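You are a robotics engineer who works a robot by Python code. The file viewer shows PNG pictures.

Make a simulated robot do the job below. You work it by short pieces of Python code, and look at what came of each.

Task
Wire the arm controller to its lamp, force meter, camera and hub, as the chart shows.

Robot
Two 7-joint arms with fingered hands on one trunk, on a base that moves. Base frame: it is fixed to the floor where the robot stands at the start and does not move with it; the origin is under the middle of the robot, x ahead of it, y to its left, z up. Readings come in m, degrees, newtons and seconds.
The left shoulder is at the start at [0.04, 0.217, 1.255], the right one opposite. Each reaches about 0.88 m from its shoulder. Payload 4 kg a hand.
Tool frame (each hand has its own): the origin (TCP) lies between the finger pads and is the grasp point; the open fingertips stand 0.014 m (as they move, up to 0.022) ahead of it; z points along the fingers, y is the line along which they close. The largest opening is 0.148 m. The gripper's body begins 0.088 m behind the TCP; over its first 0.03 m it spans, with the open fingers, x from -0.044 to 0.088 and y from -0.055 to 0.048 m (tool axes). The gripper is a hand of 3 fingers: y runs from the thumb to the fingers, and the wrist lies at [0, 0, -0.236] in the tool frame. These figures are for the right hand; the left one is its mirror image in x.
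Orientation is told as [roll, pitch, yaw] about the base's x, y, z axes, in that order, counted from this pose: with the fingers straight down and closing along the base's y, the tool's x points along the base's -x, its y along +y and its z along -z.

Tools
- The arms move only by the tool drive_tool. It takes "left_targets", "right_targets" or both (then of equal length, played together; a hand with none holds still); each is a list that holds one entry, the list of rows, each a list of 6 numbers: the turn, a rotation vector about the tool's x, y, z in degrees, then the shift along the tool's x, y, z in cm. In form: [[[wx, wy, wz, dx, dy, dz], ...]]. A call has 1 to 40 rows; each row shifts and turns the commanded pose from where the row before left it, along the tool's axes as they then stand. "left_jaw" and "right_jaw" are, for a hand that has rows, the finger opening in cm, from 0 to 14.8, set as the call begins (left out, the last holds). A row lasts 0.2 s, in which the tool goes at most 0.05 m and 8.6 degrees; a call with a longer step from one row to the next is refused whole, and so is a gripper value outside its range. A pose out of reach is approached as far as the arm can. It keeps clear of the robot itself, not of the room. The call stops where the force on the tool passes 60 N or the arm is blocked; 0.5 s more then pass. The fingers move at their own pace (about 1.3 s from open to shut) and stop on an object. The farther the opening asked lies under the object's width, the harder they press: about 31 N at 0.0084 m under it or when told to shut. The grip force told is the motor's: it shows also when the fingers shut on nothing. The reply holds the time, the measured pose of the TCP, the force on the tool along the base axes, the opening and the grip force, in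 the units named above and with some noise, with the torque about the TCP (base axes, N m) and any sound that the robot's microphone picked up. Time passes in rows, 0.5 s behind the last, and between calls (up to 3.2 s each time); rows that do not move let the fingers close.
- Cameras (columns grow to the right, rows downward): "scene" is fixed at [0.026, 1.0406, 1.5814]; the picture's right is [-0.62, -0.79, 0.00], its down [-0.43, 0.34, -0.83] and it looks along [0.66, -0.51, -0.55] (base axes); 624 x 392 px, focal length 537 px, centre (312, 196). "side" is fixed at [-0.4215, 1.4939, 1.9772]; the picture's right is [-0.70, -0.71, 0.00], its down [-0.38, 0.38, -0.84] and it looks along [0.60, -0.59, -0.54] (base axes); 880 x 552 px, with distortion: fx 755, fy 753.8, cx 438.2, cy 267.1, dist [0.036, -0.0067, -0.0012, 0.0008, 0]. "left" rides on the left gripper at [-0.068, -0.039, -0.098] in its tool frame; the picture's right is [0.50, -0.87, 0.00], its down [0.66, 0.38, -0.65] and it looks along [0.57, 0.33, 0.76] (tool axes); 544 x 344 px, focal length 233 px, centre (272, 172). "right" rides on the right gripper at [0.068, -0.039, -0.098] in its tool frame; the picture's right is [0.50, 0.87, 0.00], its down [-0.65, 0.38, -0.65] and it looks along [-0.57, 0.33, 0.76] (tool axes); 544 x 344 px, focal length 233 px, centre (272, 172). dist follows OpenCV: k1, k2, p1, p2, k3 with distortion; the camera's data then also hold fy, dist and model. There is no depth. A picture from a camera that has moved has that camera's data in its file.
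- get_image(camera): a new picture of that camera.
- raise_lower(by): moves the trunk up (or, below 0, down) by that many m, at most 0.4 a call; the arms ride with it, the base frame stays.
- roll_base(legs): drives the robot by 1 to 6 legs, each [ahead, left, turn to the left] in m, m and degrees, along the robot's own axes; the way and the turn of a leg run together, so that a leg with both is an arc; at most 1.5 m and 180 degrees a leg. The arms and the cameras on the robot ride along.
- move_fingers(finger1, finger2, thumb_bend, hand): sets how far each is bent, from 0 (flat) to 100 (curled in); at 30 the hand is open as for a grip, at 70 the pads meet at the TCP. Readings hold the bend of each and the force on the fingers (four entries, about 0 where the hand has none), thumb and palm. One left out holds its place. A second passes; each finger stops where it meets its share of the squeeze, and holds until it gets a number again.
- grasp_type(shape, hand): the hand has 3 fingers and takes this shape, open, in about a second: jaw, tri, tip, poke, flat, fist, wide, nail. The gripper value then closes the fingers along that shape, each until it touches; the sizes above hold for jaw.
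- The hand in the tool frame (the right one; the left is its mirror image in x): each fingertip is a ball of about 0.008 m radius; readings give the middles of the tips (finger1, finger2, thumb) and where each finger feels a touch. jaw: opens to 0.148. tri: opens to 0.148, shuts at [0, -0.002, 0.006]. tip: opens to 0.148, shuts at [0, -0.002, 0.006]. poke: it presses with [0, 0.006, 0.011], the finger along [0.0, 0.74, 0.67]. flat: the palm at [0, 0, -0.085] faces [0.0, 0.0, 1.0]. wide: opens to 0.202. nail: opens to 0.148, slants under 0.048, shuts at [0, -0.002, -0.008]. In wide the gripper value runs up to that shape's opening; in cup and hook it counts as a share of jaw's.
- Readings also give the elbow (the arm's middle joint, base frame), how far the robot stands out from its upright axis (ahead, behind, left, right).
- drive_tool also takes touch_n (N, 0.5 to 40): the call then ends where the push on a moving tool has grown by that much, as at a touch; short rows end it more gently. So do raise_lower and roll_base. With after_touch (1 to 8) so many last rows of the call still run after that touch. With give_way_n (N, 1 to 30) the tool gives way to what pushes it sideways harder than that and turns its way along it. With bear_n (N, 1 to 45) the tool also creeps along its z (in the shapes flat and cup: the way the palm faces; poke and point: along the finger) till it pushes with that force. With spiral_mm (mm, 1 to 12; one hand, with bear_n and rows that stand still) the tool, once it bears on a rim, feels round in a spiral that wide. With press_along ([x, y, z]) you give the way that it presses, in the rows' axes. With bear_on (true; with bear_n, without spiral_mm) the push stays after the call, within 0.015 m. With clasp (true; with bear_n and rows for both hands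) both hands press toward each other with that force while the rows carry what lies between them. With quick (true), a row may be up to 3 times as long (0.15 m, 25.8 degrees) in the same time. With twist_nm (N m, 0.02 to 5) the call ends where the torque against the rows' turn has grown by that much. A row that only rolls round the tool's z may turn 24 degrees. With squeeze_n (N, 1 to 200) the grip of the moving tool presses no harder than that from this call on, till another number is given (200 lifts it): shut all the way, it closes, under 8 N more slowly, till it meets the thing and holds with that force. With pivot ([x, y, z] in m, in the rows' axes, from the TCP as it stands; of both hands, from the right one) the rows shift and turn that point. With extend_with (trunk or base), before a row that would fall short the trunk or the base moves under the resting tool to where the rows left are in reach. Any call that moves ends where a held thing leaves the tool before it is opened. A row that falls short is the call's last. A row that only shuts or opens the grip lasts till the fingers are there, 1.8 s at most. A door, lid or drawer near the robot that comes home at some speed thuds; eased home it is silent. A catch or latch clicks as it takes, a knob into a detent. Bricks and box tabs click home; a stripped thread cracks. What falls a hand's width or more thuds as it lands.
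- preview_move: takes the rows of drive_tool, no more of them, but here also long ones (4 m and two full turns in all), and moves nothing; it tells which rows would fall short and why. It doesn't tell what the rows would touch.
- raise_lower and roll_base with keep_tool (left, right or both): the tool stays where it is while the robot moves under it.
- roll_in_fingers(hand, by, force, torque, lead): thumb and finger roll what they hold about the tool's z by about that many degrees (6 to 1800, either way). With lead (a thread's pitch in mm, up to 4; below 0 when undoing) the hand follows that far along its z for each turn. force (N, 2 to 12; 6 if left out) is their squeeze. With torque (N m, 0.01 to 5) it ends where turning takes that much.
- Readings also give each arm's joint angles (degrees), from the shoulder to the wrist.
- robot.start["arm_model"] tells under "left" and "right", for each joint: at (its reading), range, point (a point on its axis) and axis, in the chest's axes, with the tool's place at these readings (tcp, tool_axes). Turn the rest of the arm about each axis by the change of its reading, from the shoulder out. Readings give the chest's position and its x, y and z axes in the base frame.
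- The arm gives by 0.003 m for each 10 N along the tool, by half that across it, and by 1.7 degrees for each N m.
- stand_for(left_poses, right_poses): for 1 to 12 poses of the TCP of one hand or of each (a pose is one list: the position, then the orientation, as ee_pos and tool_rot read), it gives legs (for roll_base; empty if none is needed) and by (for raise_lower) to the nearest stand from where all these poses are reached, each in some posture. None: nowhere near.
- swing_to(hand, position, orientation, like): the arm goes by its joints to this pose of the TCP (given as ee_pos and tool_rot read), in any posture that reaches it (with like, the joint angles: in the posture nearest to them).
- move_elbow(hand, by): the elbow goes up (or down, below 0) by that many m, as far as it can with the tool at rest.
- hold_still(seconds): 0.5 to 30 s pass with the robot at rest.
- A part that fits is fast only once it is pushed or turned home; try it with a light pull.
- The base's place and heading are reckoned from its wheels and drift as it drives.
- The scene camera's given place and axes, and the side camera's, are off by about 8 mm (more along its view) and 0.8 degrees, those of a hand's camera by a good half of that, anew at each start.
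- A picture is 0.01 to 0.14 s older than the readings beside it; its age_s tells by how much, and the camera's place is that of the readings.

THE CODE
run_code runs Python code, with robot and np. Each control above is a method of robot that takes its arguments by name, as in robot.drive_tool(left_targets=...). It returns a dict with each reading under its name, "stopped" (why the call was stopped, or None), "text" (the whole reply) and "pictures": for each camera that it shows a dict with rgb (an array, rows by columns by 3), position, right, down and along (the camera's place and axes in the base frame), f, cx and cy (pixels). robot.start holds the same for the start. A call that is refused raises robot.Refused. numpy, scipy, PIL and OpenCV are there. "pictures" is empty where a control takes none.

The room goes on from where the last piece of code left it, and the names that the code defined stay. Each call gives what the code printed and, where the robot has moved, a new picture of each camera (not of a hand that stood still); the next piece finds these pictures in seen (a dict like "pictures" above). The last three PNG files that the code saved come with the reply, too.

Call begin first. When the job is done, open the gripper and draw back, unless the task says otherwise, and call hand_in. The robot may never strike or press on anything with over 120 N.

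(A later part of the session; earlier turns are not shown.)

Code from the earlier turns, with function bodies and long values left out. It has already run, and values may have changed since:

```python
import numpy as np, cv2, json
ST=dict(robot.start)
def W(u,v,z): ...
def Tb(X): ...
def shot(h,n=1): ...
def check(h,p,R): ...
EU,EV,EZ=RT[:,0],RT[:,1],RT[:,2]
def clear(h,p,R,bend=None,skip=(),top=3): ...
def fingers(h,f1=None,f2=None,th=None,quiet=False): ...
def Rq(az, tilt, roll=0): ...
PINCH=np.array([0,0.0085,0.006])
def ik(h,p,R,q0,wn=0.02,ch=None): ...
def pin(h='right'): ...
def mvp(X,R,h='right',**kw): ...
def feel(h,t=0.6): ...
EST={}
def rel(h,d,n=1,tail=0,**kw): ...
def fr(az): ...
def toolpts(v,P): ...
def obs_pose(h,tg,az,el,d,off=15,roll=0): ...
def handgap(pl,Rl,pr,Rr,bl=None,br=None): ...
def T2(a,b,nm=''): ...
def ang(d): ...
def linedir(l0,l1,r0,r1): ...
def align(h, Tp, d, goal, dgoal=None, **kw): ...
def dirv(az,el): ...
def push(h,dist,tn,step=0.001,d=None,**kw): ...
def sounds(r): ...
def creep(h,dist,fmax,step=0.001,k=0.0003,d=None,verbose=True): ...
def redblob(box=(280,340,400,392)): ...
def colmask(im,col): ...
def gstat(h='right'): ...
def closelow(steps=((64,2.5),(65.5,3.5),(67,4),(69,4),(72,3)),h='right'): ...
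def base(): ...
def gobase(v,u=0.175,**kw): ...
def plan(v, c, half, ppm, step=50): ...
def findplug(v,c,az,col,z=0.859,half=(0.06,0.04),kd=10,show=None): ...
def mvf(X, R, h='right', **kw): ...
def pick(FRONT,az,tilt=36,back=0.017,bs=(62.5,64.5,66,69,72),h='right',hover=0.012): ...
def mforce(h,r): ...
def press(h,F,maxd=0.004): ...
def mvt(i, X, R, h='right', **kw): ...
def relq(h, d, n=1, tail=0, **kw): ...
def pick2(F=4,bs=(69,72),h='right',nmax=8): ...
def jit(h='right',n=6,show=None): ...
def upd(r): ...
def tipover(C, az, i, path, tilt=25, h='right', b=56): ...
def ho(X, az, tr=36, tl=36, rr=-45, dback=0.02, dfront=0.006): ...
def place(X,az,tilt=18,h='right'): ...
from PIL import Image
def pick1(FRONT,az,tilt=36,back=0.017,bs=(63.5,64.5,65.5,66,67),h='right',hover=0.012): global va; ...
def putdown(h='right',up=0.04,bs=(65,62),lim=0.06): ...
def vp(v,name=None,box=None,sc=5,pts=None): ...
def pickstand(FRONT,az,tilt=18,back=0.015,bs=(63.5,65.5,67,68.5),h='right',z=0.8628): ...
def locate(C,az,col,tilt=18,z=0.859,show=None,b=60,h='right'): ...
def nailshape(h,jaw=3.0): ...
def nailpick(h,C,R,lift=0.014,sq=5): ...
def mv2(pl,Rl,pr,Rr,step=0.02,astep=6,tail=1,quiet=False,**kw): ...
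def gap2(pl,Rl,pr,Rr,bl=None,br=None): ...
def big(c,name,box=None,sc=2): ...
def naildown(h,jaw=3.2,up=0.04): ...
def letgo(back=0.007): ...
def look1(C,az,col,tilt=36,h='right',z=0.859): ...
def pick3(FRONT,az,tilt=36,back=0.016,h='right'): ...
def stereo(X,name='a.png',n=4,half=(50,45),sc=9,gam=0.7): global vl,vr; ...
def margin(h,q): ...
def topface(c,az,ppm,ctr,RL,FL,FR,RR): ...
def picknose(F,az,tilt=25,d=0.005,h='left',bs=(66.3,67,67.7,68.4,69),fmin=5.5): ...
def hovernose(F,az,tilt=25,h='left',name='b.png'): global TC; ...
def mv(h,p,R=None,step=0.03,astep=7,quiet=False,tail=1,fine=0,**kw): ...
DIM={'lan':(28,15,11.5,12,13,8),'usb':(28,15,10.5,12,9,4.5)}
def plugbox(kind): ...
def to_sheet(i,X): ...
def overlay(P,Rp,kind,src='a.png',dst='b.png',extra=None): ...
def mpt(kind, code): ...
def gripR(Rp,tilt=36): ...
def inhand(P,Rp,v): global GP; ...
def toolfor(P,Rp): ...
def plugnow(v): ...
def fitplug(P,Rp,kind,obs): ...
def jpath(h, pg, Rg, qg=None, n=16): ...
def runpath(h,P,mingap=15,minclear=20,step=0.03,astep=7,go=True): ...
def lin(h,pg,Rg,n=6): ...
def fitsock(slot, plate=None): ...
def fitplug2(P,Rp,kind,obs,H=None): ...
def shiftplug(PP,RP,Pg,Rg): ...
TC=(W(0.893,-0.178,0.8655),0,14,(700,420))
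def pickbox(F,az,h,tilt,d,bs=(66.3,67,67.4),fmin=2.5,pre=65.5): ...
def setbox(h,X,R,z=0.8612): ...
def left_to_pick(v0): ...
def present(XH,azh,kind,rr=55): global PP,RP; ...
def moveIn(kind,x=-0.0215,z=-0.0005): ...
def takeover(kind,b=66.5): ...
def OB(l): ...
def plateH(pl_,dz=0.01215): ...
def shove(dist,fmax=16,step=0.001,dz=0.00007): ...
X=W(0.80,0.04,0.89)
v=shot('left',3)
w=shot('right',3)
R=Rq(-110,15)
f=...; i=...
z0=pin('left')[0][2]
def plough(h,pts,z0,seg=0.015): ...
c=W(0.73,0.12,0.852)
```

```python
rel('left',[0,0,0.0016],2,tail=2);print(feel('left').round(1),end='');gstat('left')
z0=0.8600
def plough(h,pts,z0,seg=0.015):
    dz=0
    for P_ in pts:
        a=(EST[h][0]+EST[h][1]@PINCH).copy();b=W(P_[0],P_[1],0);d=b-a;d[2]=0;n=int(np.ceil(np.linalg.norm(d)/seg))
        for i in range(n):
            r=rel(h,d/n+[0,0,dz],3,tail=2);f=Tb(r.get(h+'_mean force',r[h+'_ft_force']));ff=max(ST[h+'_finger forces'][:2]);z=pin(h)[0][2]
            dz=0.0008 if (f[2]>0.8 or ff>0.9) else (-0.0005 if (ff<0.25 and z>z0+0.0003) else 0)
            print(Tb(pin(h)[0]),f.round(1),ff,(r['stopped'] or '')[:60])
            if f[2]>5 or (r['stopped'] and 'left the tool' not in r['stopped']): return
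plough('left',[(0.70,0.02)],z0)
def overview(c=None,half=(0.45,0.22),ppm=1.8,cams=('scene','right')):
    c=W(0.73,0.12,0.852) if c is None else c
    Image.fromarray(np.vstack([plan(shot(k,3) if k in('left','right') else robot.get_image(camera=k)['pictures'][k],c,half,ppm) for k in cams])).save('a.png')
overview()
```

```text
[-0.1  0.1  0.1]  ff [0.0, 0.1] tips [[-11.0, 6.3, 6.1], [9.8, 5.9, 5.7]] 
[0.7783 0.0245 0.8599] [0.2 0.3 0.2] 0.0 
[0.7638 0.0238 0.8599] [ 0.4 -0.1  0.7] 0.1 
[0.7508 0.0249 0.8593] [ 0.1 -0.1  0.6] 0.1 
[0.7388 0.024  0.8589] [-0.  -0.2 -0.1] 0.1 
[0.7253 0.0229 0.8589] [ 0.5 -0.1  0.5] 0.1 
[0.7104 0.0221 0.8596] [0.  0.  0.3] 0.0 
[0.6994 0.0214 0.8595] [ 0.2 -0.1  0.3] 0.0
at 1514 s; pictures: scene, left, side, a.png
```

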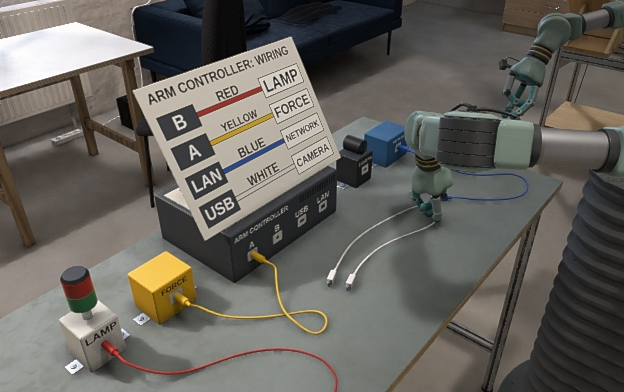

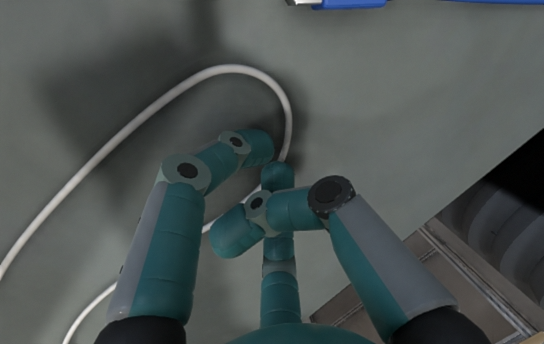

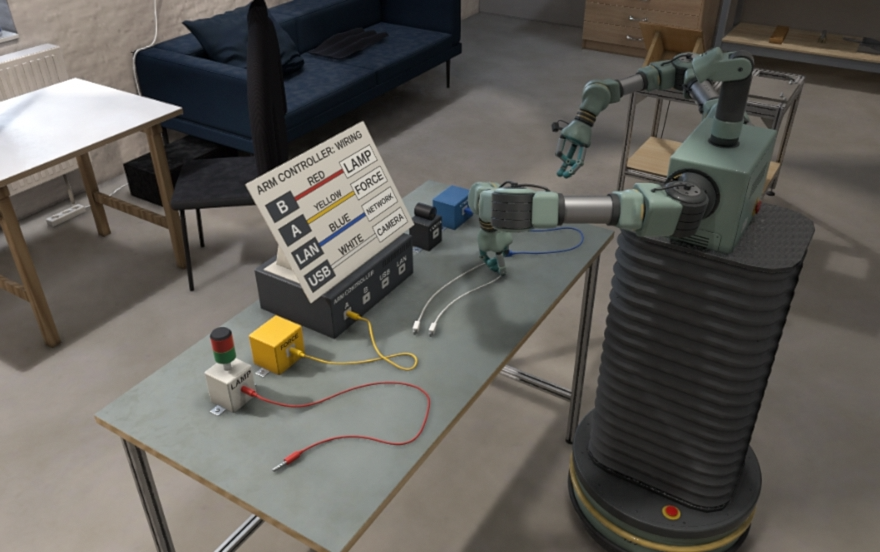

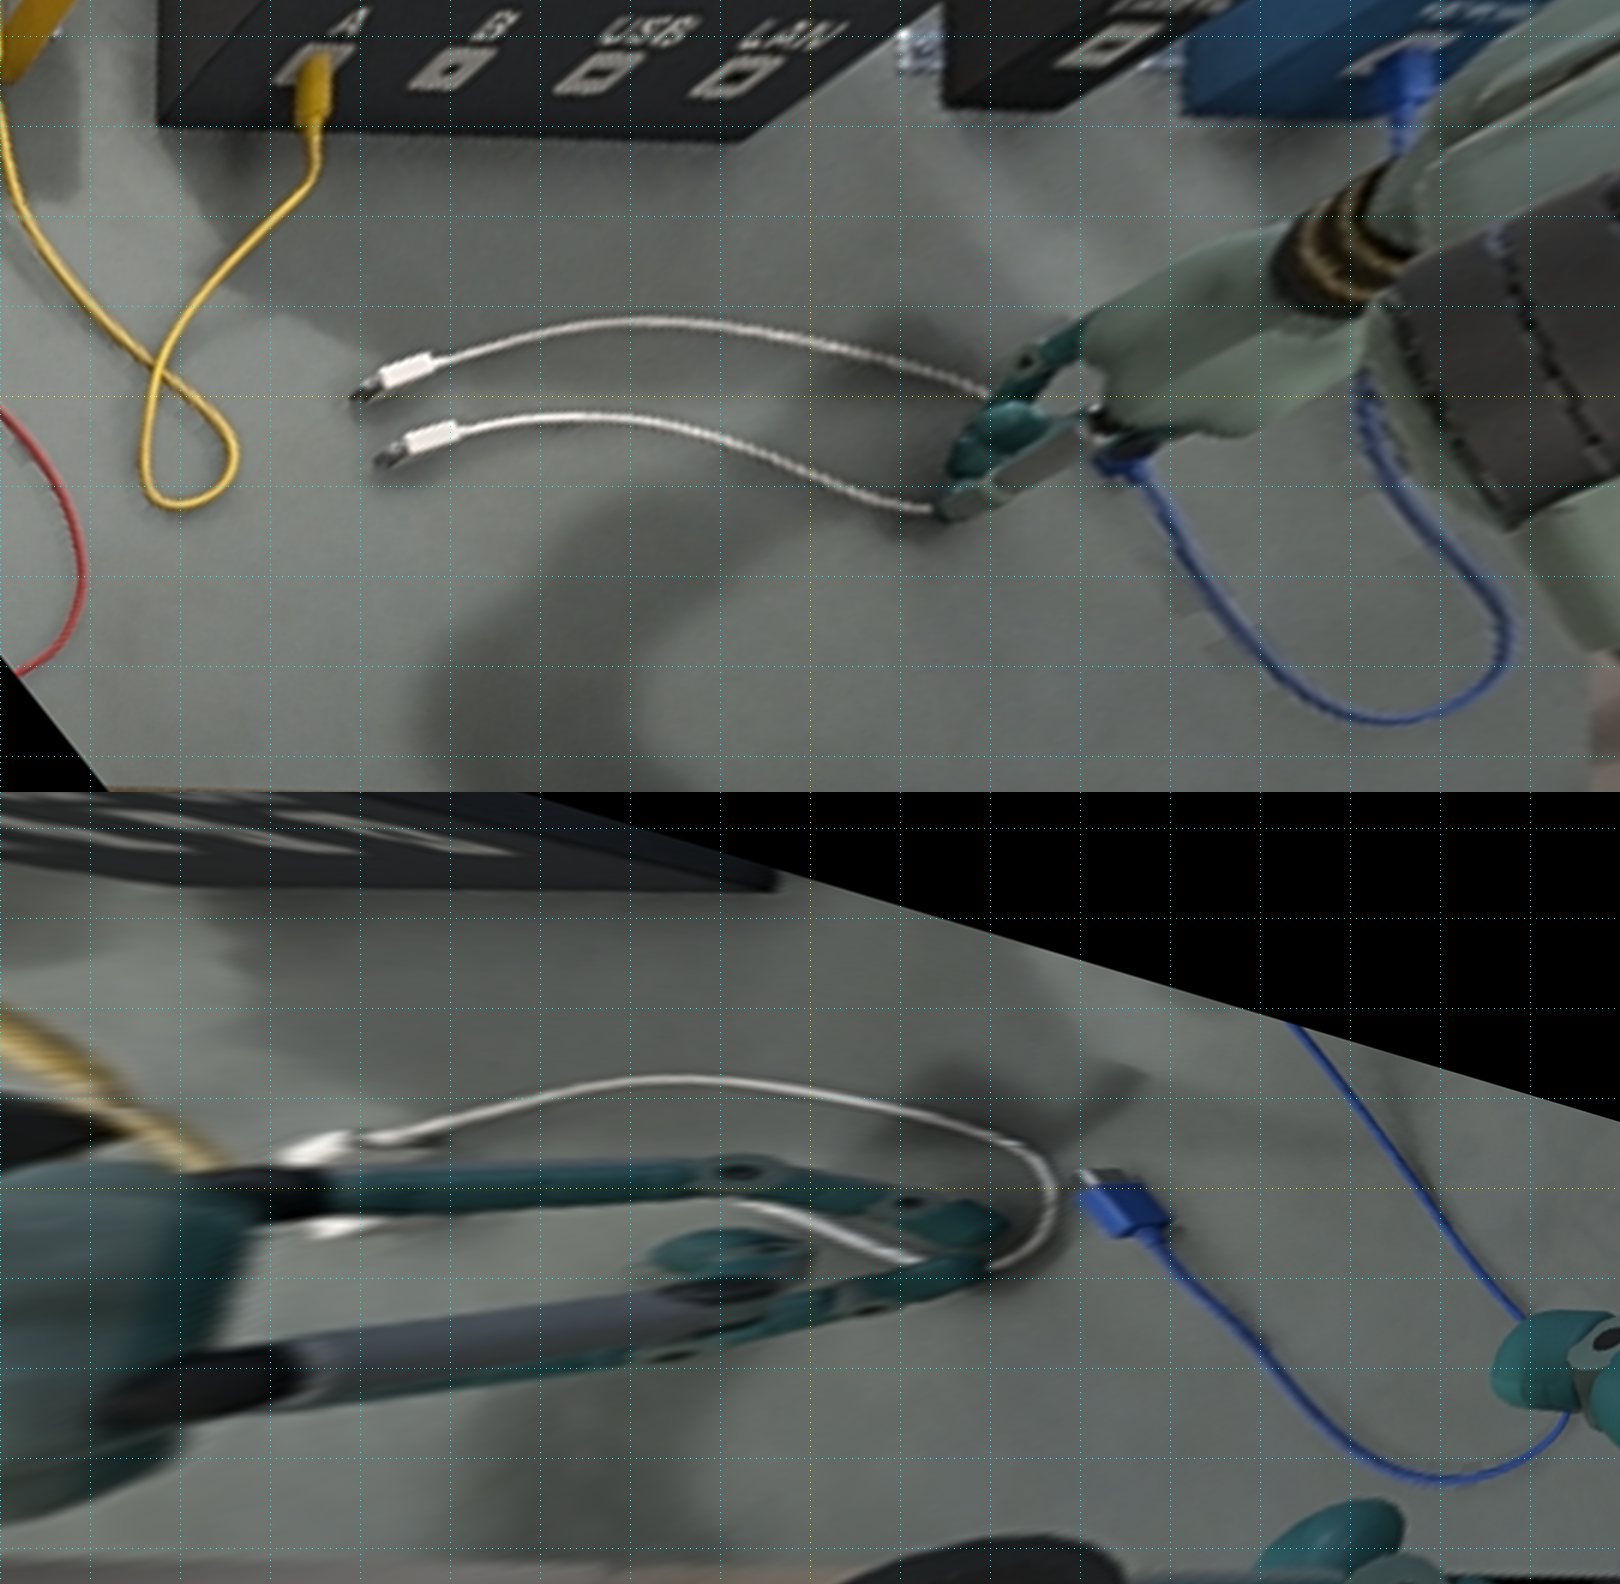

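```python
plough('left',[(0.64,0.045),(0.60,0.075)],0.8594)
relq('left',W(0.004,0.004,0.03),6,tail=1);gstat('left')
fingers('left',60,60,quiet=True)
runpath('left',lin('left',W(0.70,0.22,1.0),Rq(-90,25)))
overview()
```

```text
[0.6865 0.0255 0.86  ] [0.1 0.1 0.2] 0.1 
[0.6746 0.0303 0.8595] [ 0.4 -0.1  0.7] 0.1 
[0.6628 0.0353 0.8594] [ 0.3 -0.1  0.7] 0.1 
[0.6519 0.0406 0.8593] [ 1.2 -0.5  1.5] 0.1 
[0.6411 0.0435 0.859 ] [ 0.2 -0.7  0.9] 0.1 
[0.6302 0.0513 0.86  ] [-0.7  0.   0. ] 0.1 
[0.6197 0.0586 0.8608] [-0.1  0.3  0.1] 0.1 
[0.6091 0.0673 0.861 ] [ 0.7 -0.1  1.2] 0.1 
[0.6008 0.0743 0.8627] [ 0.2 -0.4  0.9] 0.1 
  ff [0.0, 0.1] tips [[-9.7, 6.1, 5.9], [10.2, 6.1, 5.7]] 
gap 381 clear ('table/f2', 47.3) 12 rows; every row is in reach
at [0.7002 0.2216 1.0011] err [0.2 1.6 1.1] [113.7, 66.0, -117.3, 83.6, -84.5, 95.2, -106.2]
at 1532 s; pictures: scene, left, side, a.png
```

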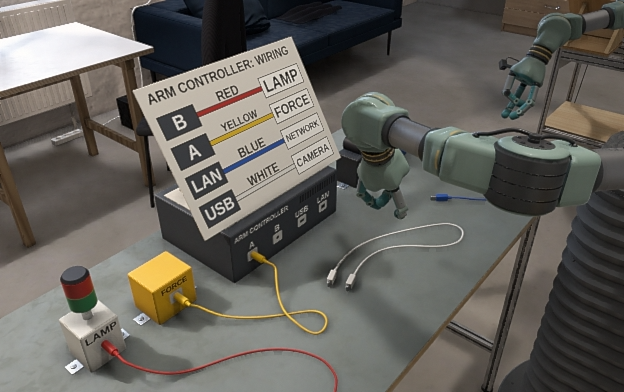

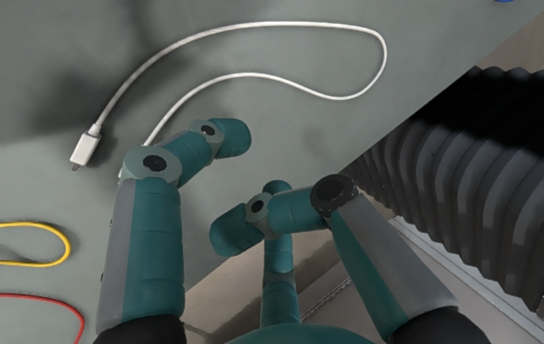

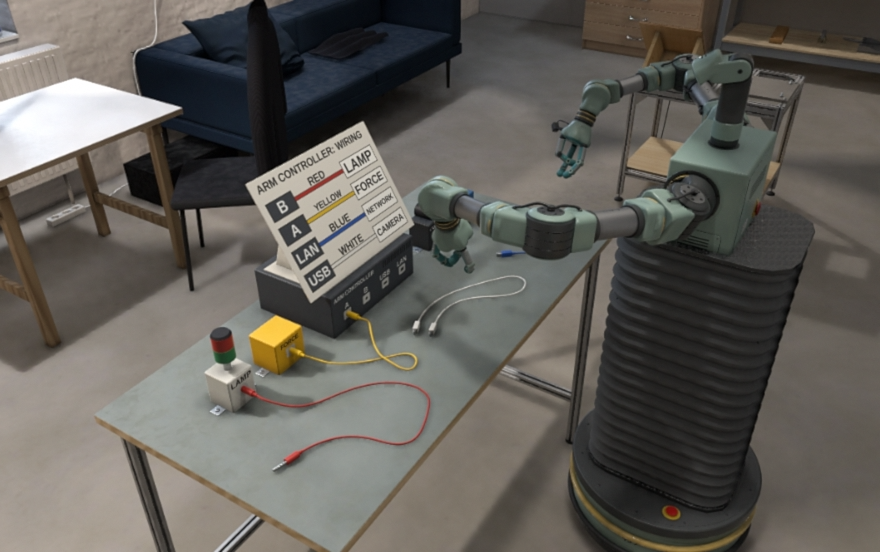

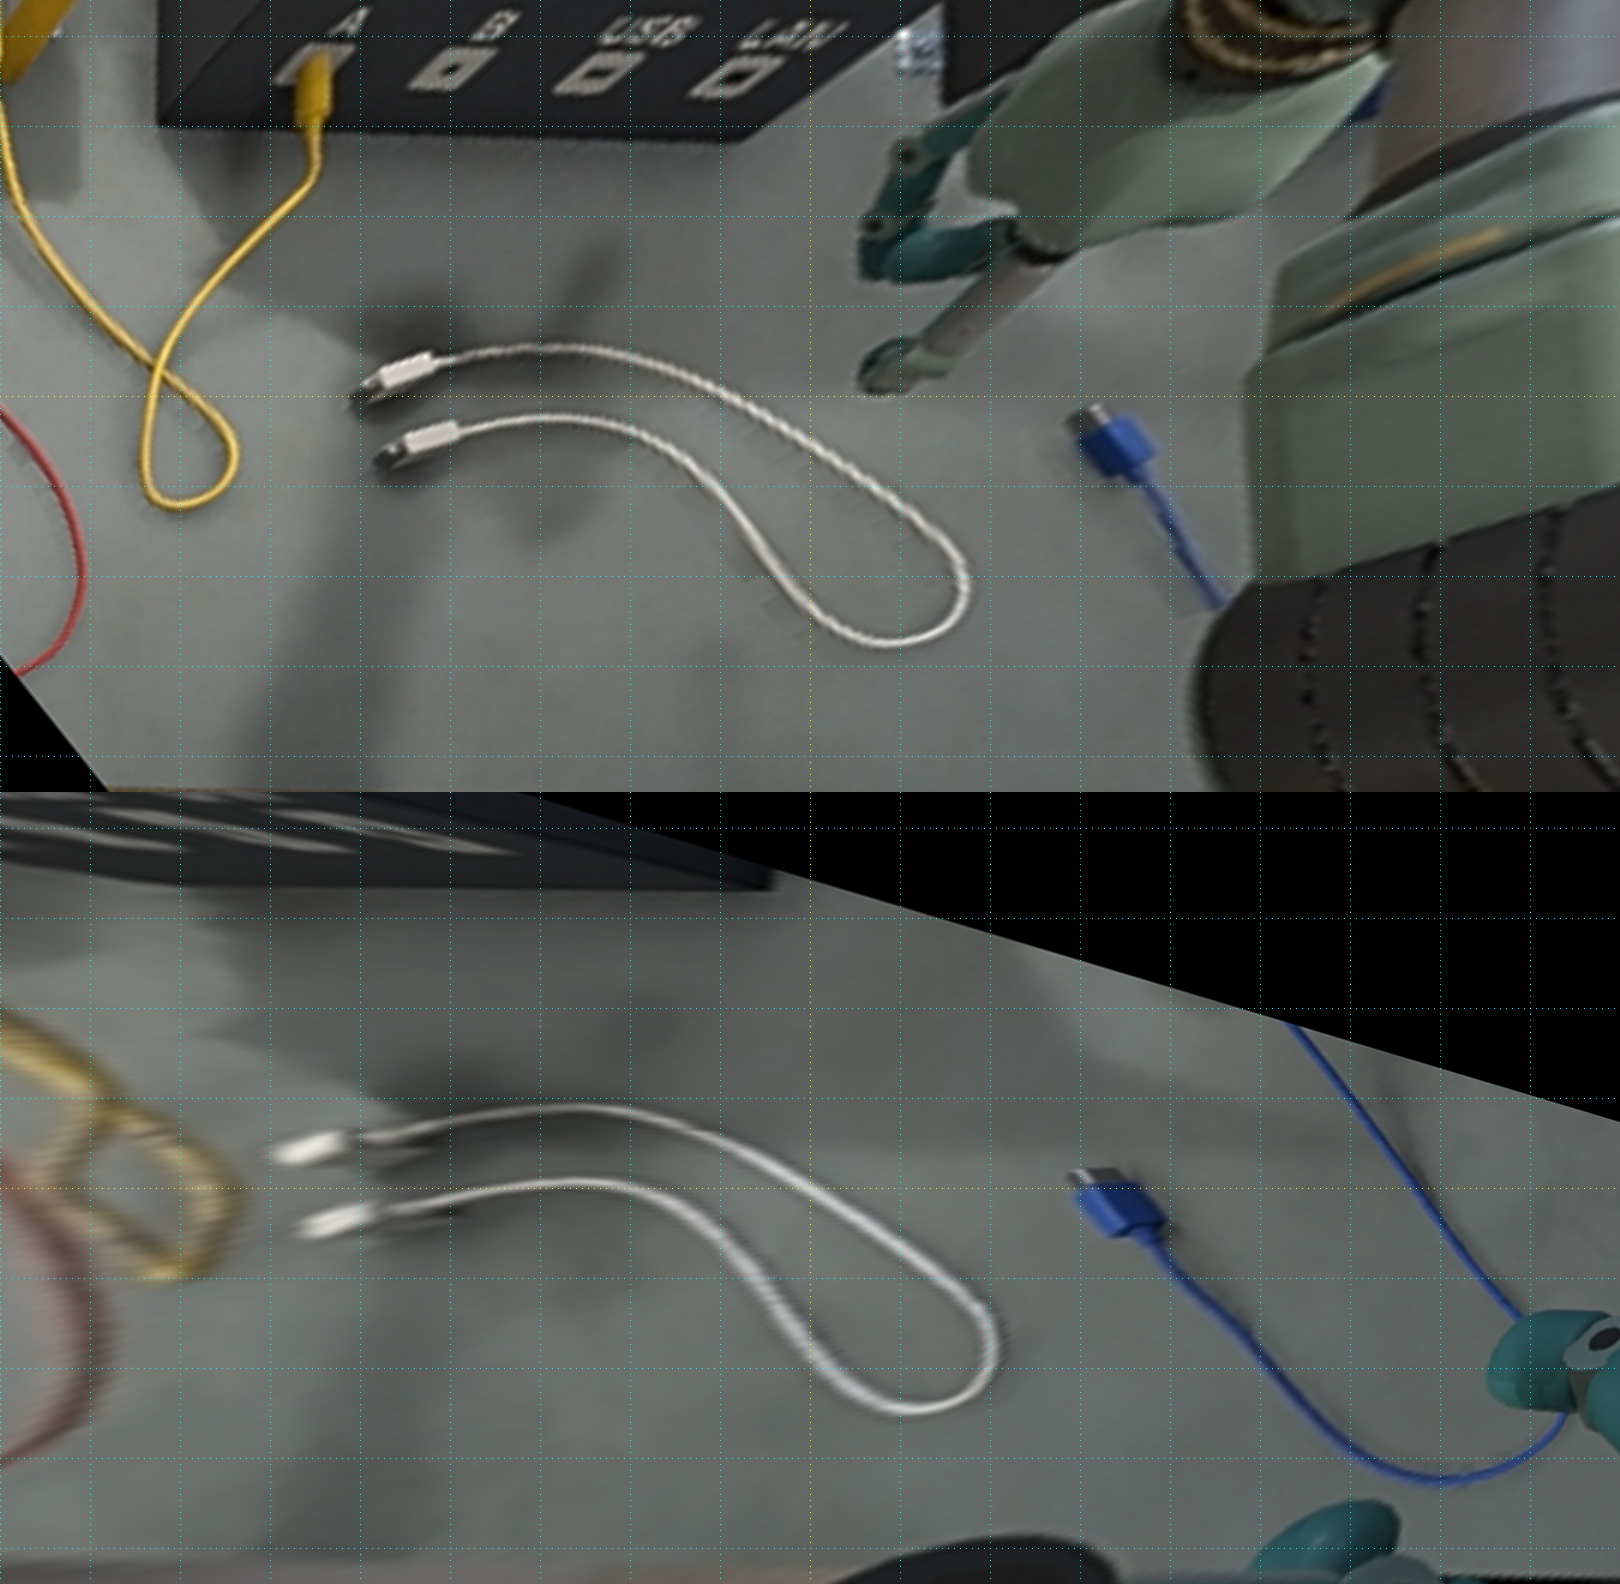

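```python
for XH_ in [(0.765,0.05),(0.765,0.12),(0.75,0.12),(0.74,0.2),(0.74,0.28),(0.72,0.28)]:
    (pl,Rl),(pr,Rr)=ho(W(*XH_,0.915),48,tr=36,tl=25,rr=55,dback=0.022,dfront=0.005)
    print(XH_,clear('left',pl,Rl,[66,66,100]),clear('left',pl-Rl[:,2]*0.08,Rl,[61,61,100],top=1),clear('right',pr,Rr,[66,66,100],top=1))
for Sv in [W(0.915,-0.01,0.896),W(0.891,0.273,0.896),W(0.891,0.20,0.896)]:
  for az in (-60,-55,-50):
    pl,Rl=obs_pose('left',Sv-EU*0.02,az,15,0.25,off=20)
    R=Rq(0,36);pr=Sv-EU*0.03-R@PINCH
    print(Tb(Sv)[1],az,clear('left',pl,Rl,[45,100,40],top=2),handgap(pl,Rl,pr,R,[45,100,40],[66,66,100]),clear('right',pr+EU*0.012,R,[66,66,100],top=2))
gobase(0.10,0.208)
```

```text
(0.765, 0.05) [('table/f2', 48.6), ('table/f1', 63.9), ('table/th', 81.0)] [('table/f2', 101.8)] [('table/f1', 36.3)]
(0.765, 0.12) [('table/f2', 48.6), ('table/f1', 63.9), ('table/th', 81.0)] [('table/f2', 101.8)] [('table/f1', 36.3)]
(0.75, 0.12) [('table/f2', 48.6), ('table/f1', 63.9), ('table/th', 81.0)] [('table/f2', 101.8)] [('table/f1', 36.3)]
(0.74, 0.2) [('table/f2', 48.6), ('table/f1', 63.9), ('table/th', 81.0)] [('table/f2', 101.8)] [('table/f1', 36.3)]
(0.74, 0.28) [('table/f2', 48.6), ('table/f1', 63.9), ('table/th', 81.0)] [('table/f2', 101.8)] [('table/f1', 36.3)]
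(0.72, 0.28) [('table/f2', 48.6), ('table/f1', 63.9), ('table/th', 81.0)] [('table/f2', 101.8)] [('table/f1', 36.3)]
-0.009999999999999986 -60 [('ctrl/th', 15.5), ('chart/th', 43.0)] 45 [('cam/th', 6.9), ('cam/f1', 9.4)]
-0.009999999999999986 -55 [('ctrl/th', 28.2), ('chart/th', 55.5)] 40 [('cam/th', 6.9), ('cam/f1', 9.4)]
-0.009999999999999986 -50 [('ctrl/th', 40.6), ('chart/th', 65.5)] 37 [('cam/th', 6.9), ('cam/f1', 9.4)]
0.27299999999999996 -60 [('plugA/th', 23.1), ('ctrl/th', 35.3)] 45 [('ctrl/th', 9.4), ('ctrl/f2', 11.9)]
0.27299999999999996 -55 [('plugA/th', 23.3), ('ctrl/th', 47.3)] 40 [('ctrl/th', 9.4), ('ctrl/f2', 11.9)]
0.27299999999999996 -50 [('plugA/th', 24.0), ('ctrl/th', 59.1)] 37 [('ctrl/th', 9.4), ('ctrl/f2', 11.9)]
0.19999999999999998 -60 [('ctrl/th', 35.3), ('plugA/th', 56.3)] 45 [('ctrl/th', 9.4), ('ctrl/f2', 11.9)]
0.19999999999999998 -55 [('ctrl/th', 47.3), ('plugA/th', 59.0)] 40 [('ctrl/th', 9.4), ('ctrl/f2', 11.9)]
0.19999999999999998 -50 [('ctrl/th', 59.1), ('plugA/th', 64.6)] 37 [('ctrl/th', 9.4), ('ctrl/f2', 11.9)]
base (array([0.2088, 0.0974]), 12.8) None
at 1534 s; pictures: scene, right, left, side
```

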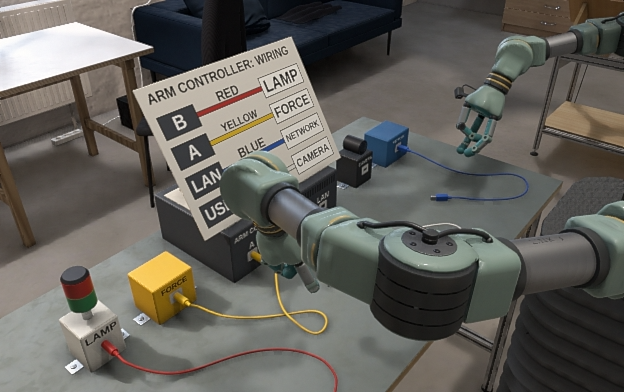

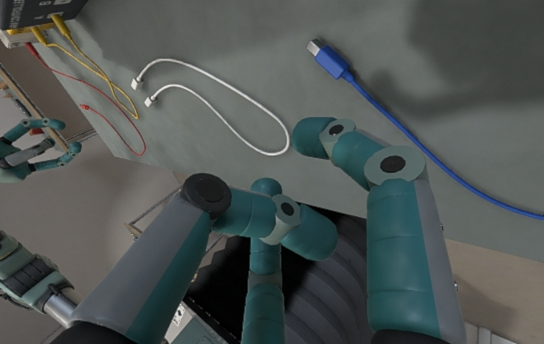

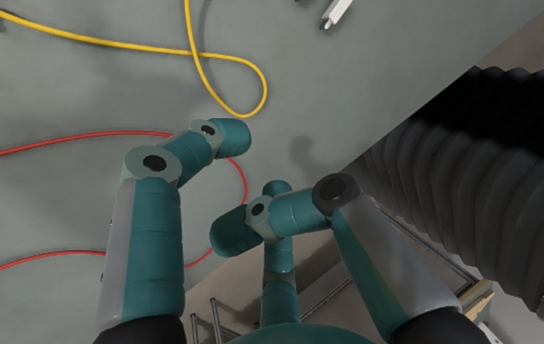

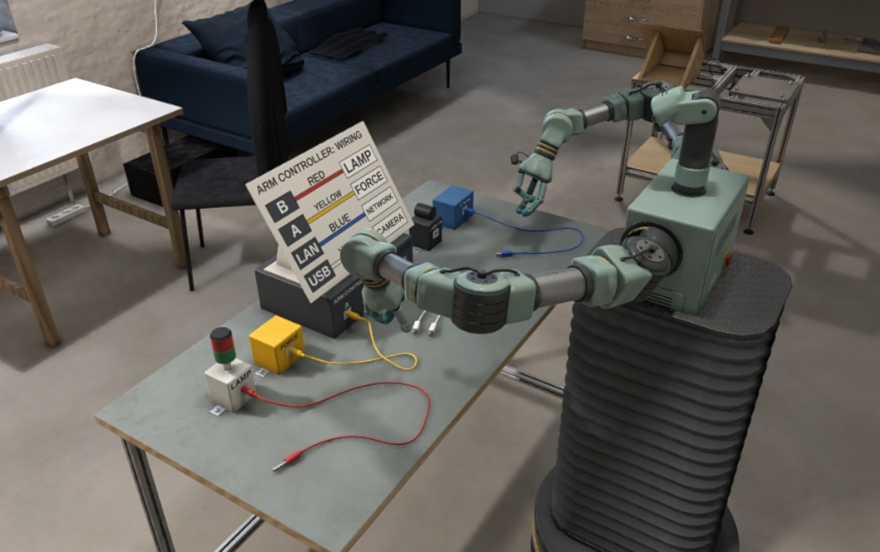

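```python
F=W(0.752,0.355,0.8655);az=108
R=Rq(az-180,25)
ok=runpath('left',lin('left',F+[0,0,0.09]-R@PINCH,R))
if ok: hovernose(F,az)
```

```text
gap 413 clear ('plugA/f1', 74.8) 6 rows; every row is in reach
at [0.7548 0.3497 0.9654] err [ 1.2 -0.4  0.9] [104.8, 55.2, -112.0, 95.1, -85.9, 69.6, -58.3]
('plugA/f1', 38.1)
at 1539 s; pictures: scene, left, side, b.png
```

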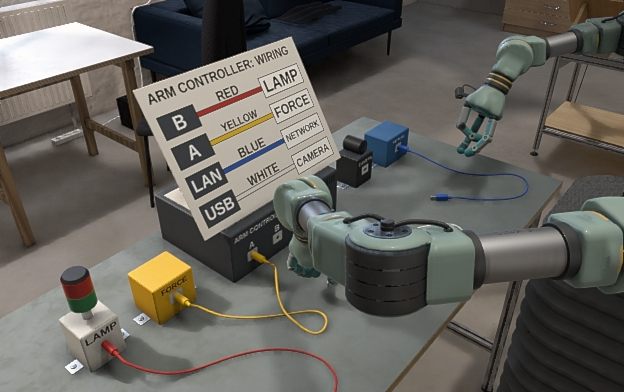

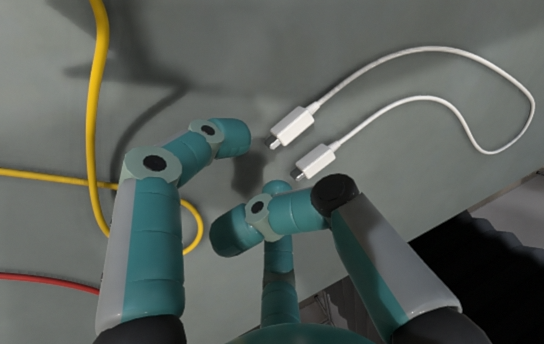

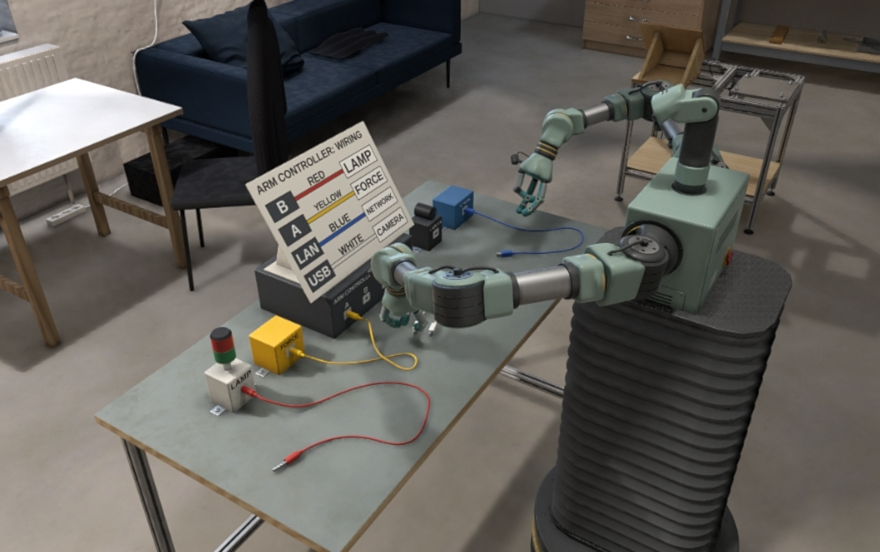

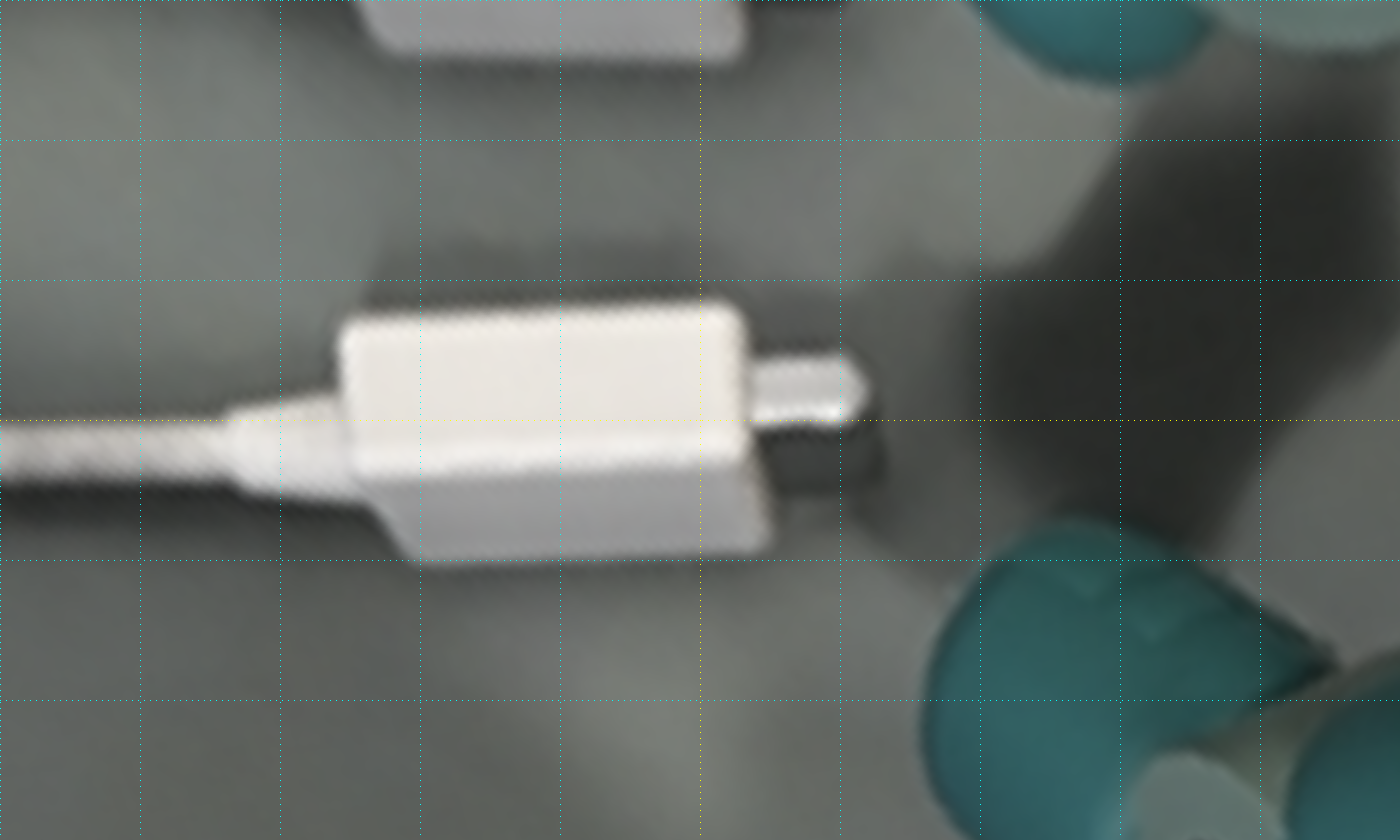

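```python
F,az=topface(*TC,(340,318),(742,299),(749,458),(350,478))
ok=pickbox(F,az,'left',25,0.005,bs=(66.4,67.1,67.5,67.9));print(ok)
```

```text
front [0.7482 0.3572 0.8655] az 110.8 len 28.6 wid 11.4
('plugA/f1', 38.0)
[0.7475 0.3528 0.8645]  ff [0.0, 0.0] tips [[-18.1, 9.9, 6.4], [19.0, 10.0, 6.0]] 
[0.7497 0.353  0.8613]  ff [0.1, 0.1] tips [[-14.9, 9.6, 5.8], [15.1, 8.0, 4.9]] 
66.4  ff [0.2, 0.3] tips [[-13.0, 8.6, 5.9], [13.6, 8.3, 5.7]] 
67.1  ff [3.6, 3.6] tips [[-11.7, 7.2, 6.6], [12.0, 6.0, 5.6]] contact dz mm [1.  0.1]
lifted  ff [3.8, 3.7] tips [[-12.0, 6.4, 6.4], [12.0, 6.0, 5.6]] contact dz mm [0.8 0.1]
True
at 1551 s; pictures: scene, left, side, pick.png
```

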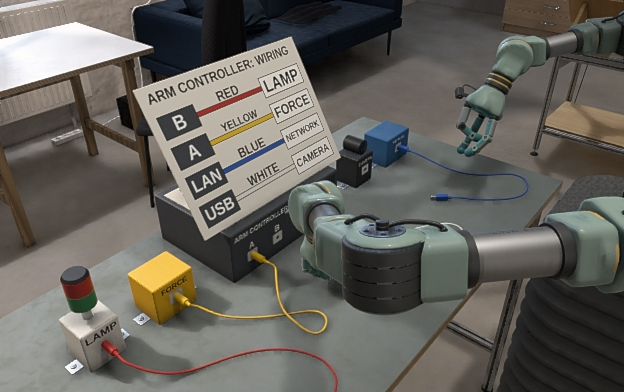

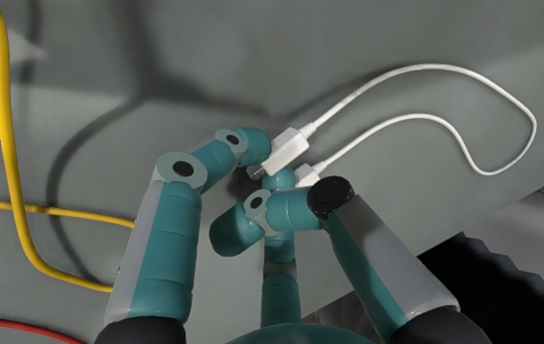

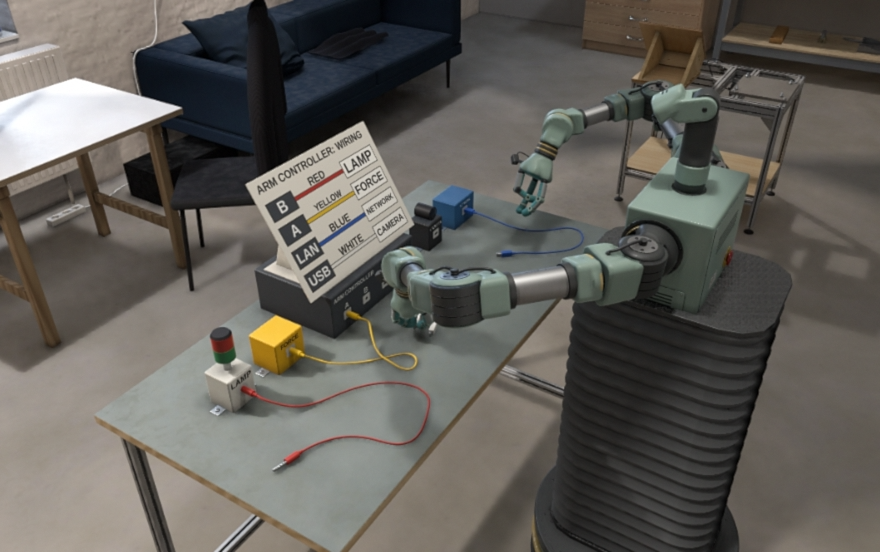

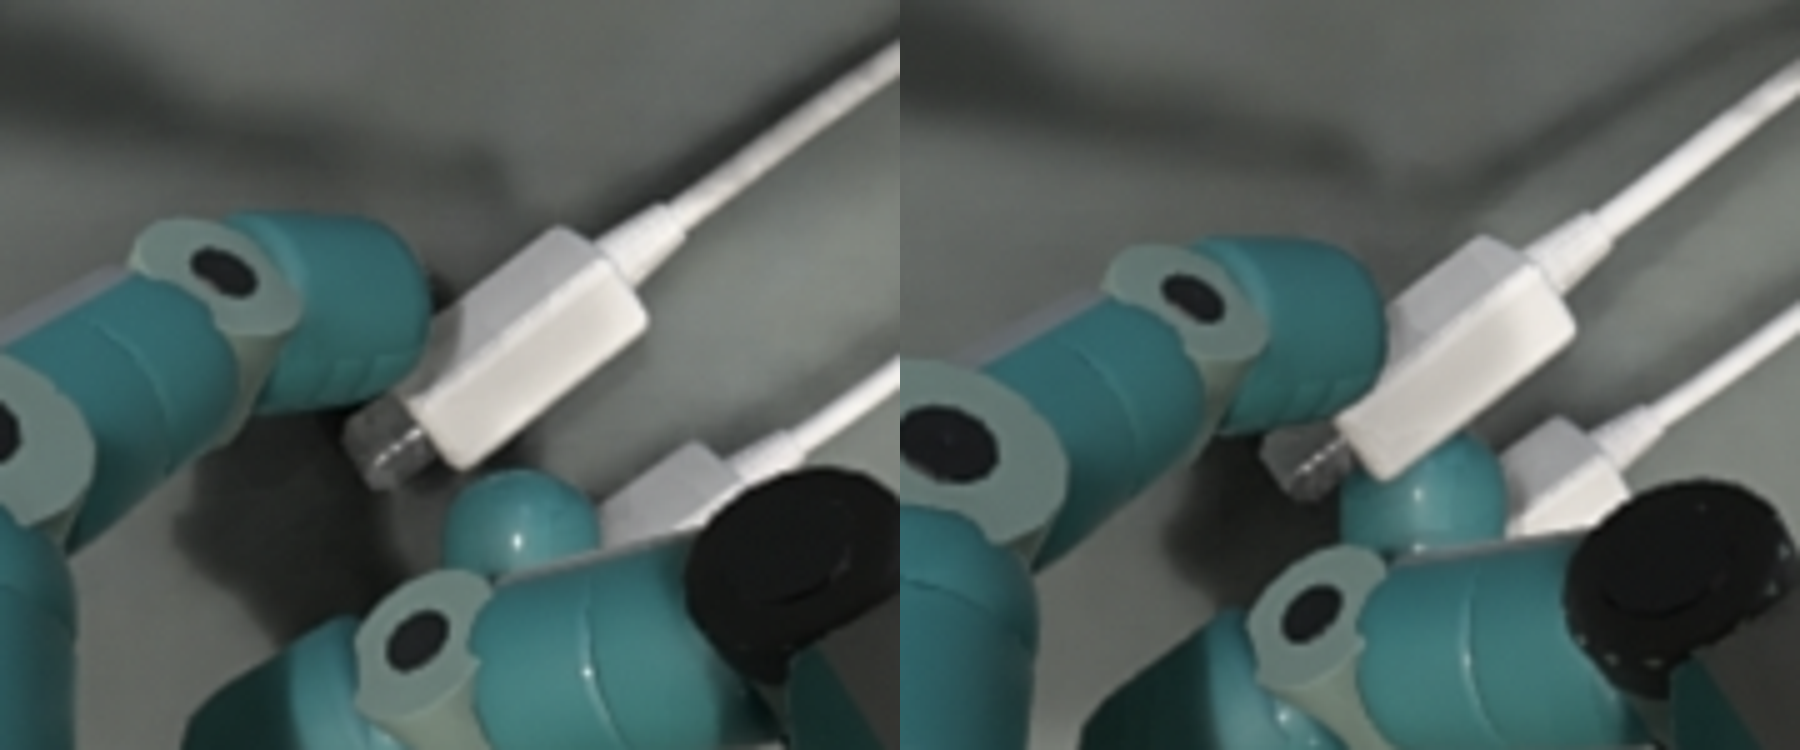

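```python
DIM['usb']=(28.3,15,11.2,8.7,11.5,4.7)
for XH_,azh in [((0.80,0.22),48),((0.80,0.25),52),((0.79,0.20),48),((0.78,0.16),48)]:
    (pl,Rl),(pr,Rr)=ho(W(*XH_,0.915),azh,tr=36,tl=25,rr=55,dback=0.022,dfront=0.005)
    print(XH_,clear('left',pl,Rl,[66,66,100],skip=('table',),top=2),clear('right',pr,Rr,[66,66,100],skip=('table',),top=1))
    print('  L',check('left',pl,Rl)[:120],ik('left',pl,Rl,np.array(ST['left_joint angles']))[0].round())
    print('  R',check('right',pr,Rr)[:120],ik('right',pr,Rr,np.array(ST['right_joint angles']))[0].round())
print([ (j['range']) for j in robot.start['arm_model']['right']['joints']] if 'joints' in robot.start['arm_model']['right'] else robot.start['arm_model']['right'].keys())
```

```text
(0.8, 0.22) [('ctrl/f1', 52.9), ('ctrl/palm', 73.1)] [('chart/cam', 35.6)]
  L every row is in reach [  83.   44.  -94.   84.  -77.   59. -128.]
  R every row is in reach [ 75.  11. -90.  55. -54.  61. -30.]
(0.8, 0.25) [('ctrl/f1', 53.9), ('chart/f1', 74.5)] [('ctrl/cam', -1.0)]
  L every row is in reach [  83.   48.  -95.   86.  -77.   57. -126.]
  R every row is in reach [ 75.   4. -90.  43. -55.  70. -38.]
(0.79, 0.2) [('ctrl/f1', 62.9), ('ctrl/palm', 82.0)] [('cam/cam', 38.9)]
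  L every row is in reach [  84.   43.  -95.   88.  -78.   56. -123.]
  R every row is in reach [ 75.  16. -90.  61. -54.  59. -29.]
(0.78, 0.16) [('ctrl/f1', 72.9), ('ctrl/palm', 91.1)] [('cam/cam', 35.2)]
  L every row is in reach [  85.   40.  -97.   91.  -82.   52. -114.]
  R every row is in reach [ 75.  22. -91.  67. -53.  59. -30.]
dict_keys(['at', 'range', 'point', 'axis', 'slides', 'tcp', 'tool_axes'])
at 1551 s; pictures: scene, side
```

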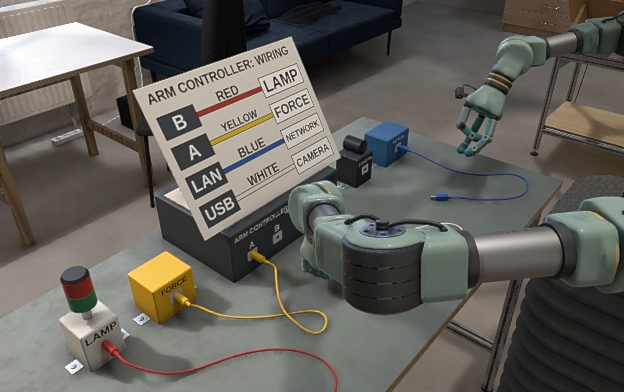

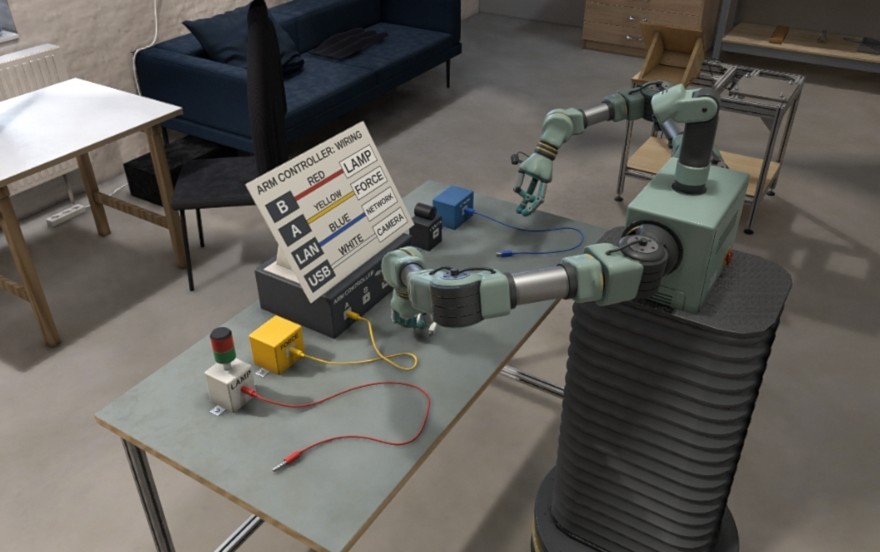

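```python
XH=W(0.78,0.21,0.915)
(pl,Rl),(pr,Rr)=ho(XH,48,tr=36,tl=25,rr=55,dback=0.022,dfront=0.005)
print([clear('right',pr-Rr[:,2]*d,Rr,[60,60,100],top=1) for d in (0,0.035,0.07,0.1)])
print(present(XH,48,'usb'))
```

```text
[[('table/f1', 29.7)], [('cam/cam', 36.8)], [('cam/cam', 28.1)], [('cam/cam', 25.1)]]
gap 285 clear ('table/f2', 42.3) 30 rows; every row is in reach
at [0.7692 0.2074 0.9217] err [-0.2  1.5 -0.7] [85.8, 45.7, -98.0, 92.4, -77.4, 53.3, -120.7]
  ff [3.8, 3.9] tips [[-12.5, 7.3, 6.4], [12.0, 6.0, 5.6]] contact dz mm [-1.9  3.8]
gap 90 clear ('cam/cam', 25.1) 12 rows; every row is in reach
at [0.7844 0.1011 0.9651] err [ 1.  -1.6 -2. ] [81.2, 27.4, -92.7, 70.1, -50.1, 63.5, -30.7]
gap 33 clear ('cam/cam', 24.9) 6 rows; every row is in reach
at [0.7764 0.162  0.9374] err [-0.6  2.1  0.5] [79.4, 21.0, -94.8, 69.5, -48.3, 55.2, -27.0]
  ff [3.7, 3.8] tips [[-12.5, 7.3, 6.4], [12.0, 6.0, 5.6]] contact dz mm [-2.8  4.6]
True
at 1566 s; pictures: scene, right, left, side, a.png, b.png
```

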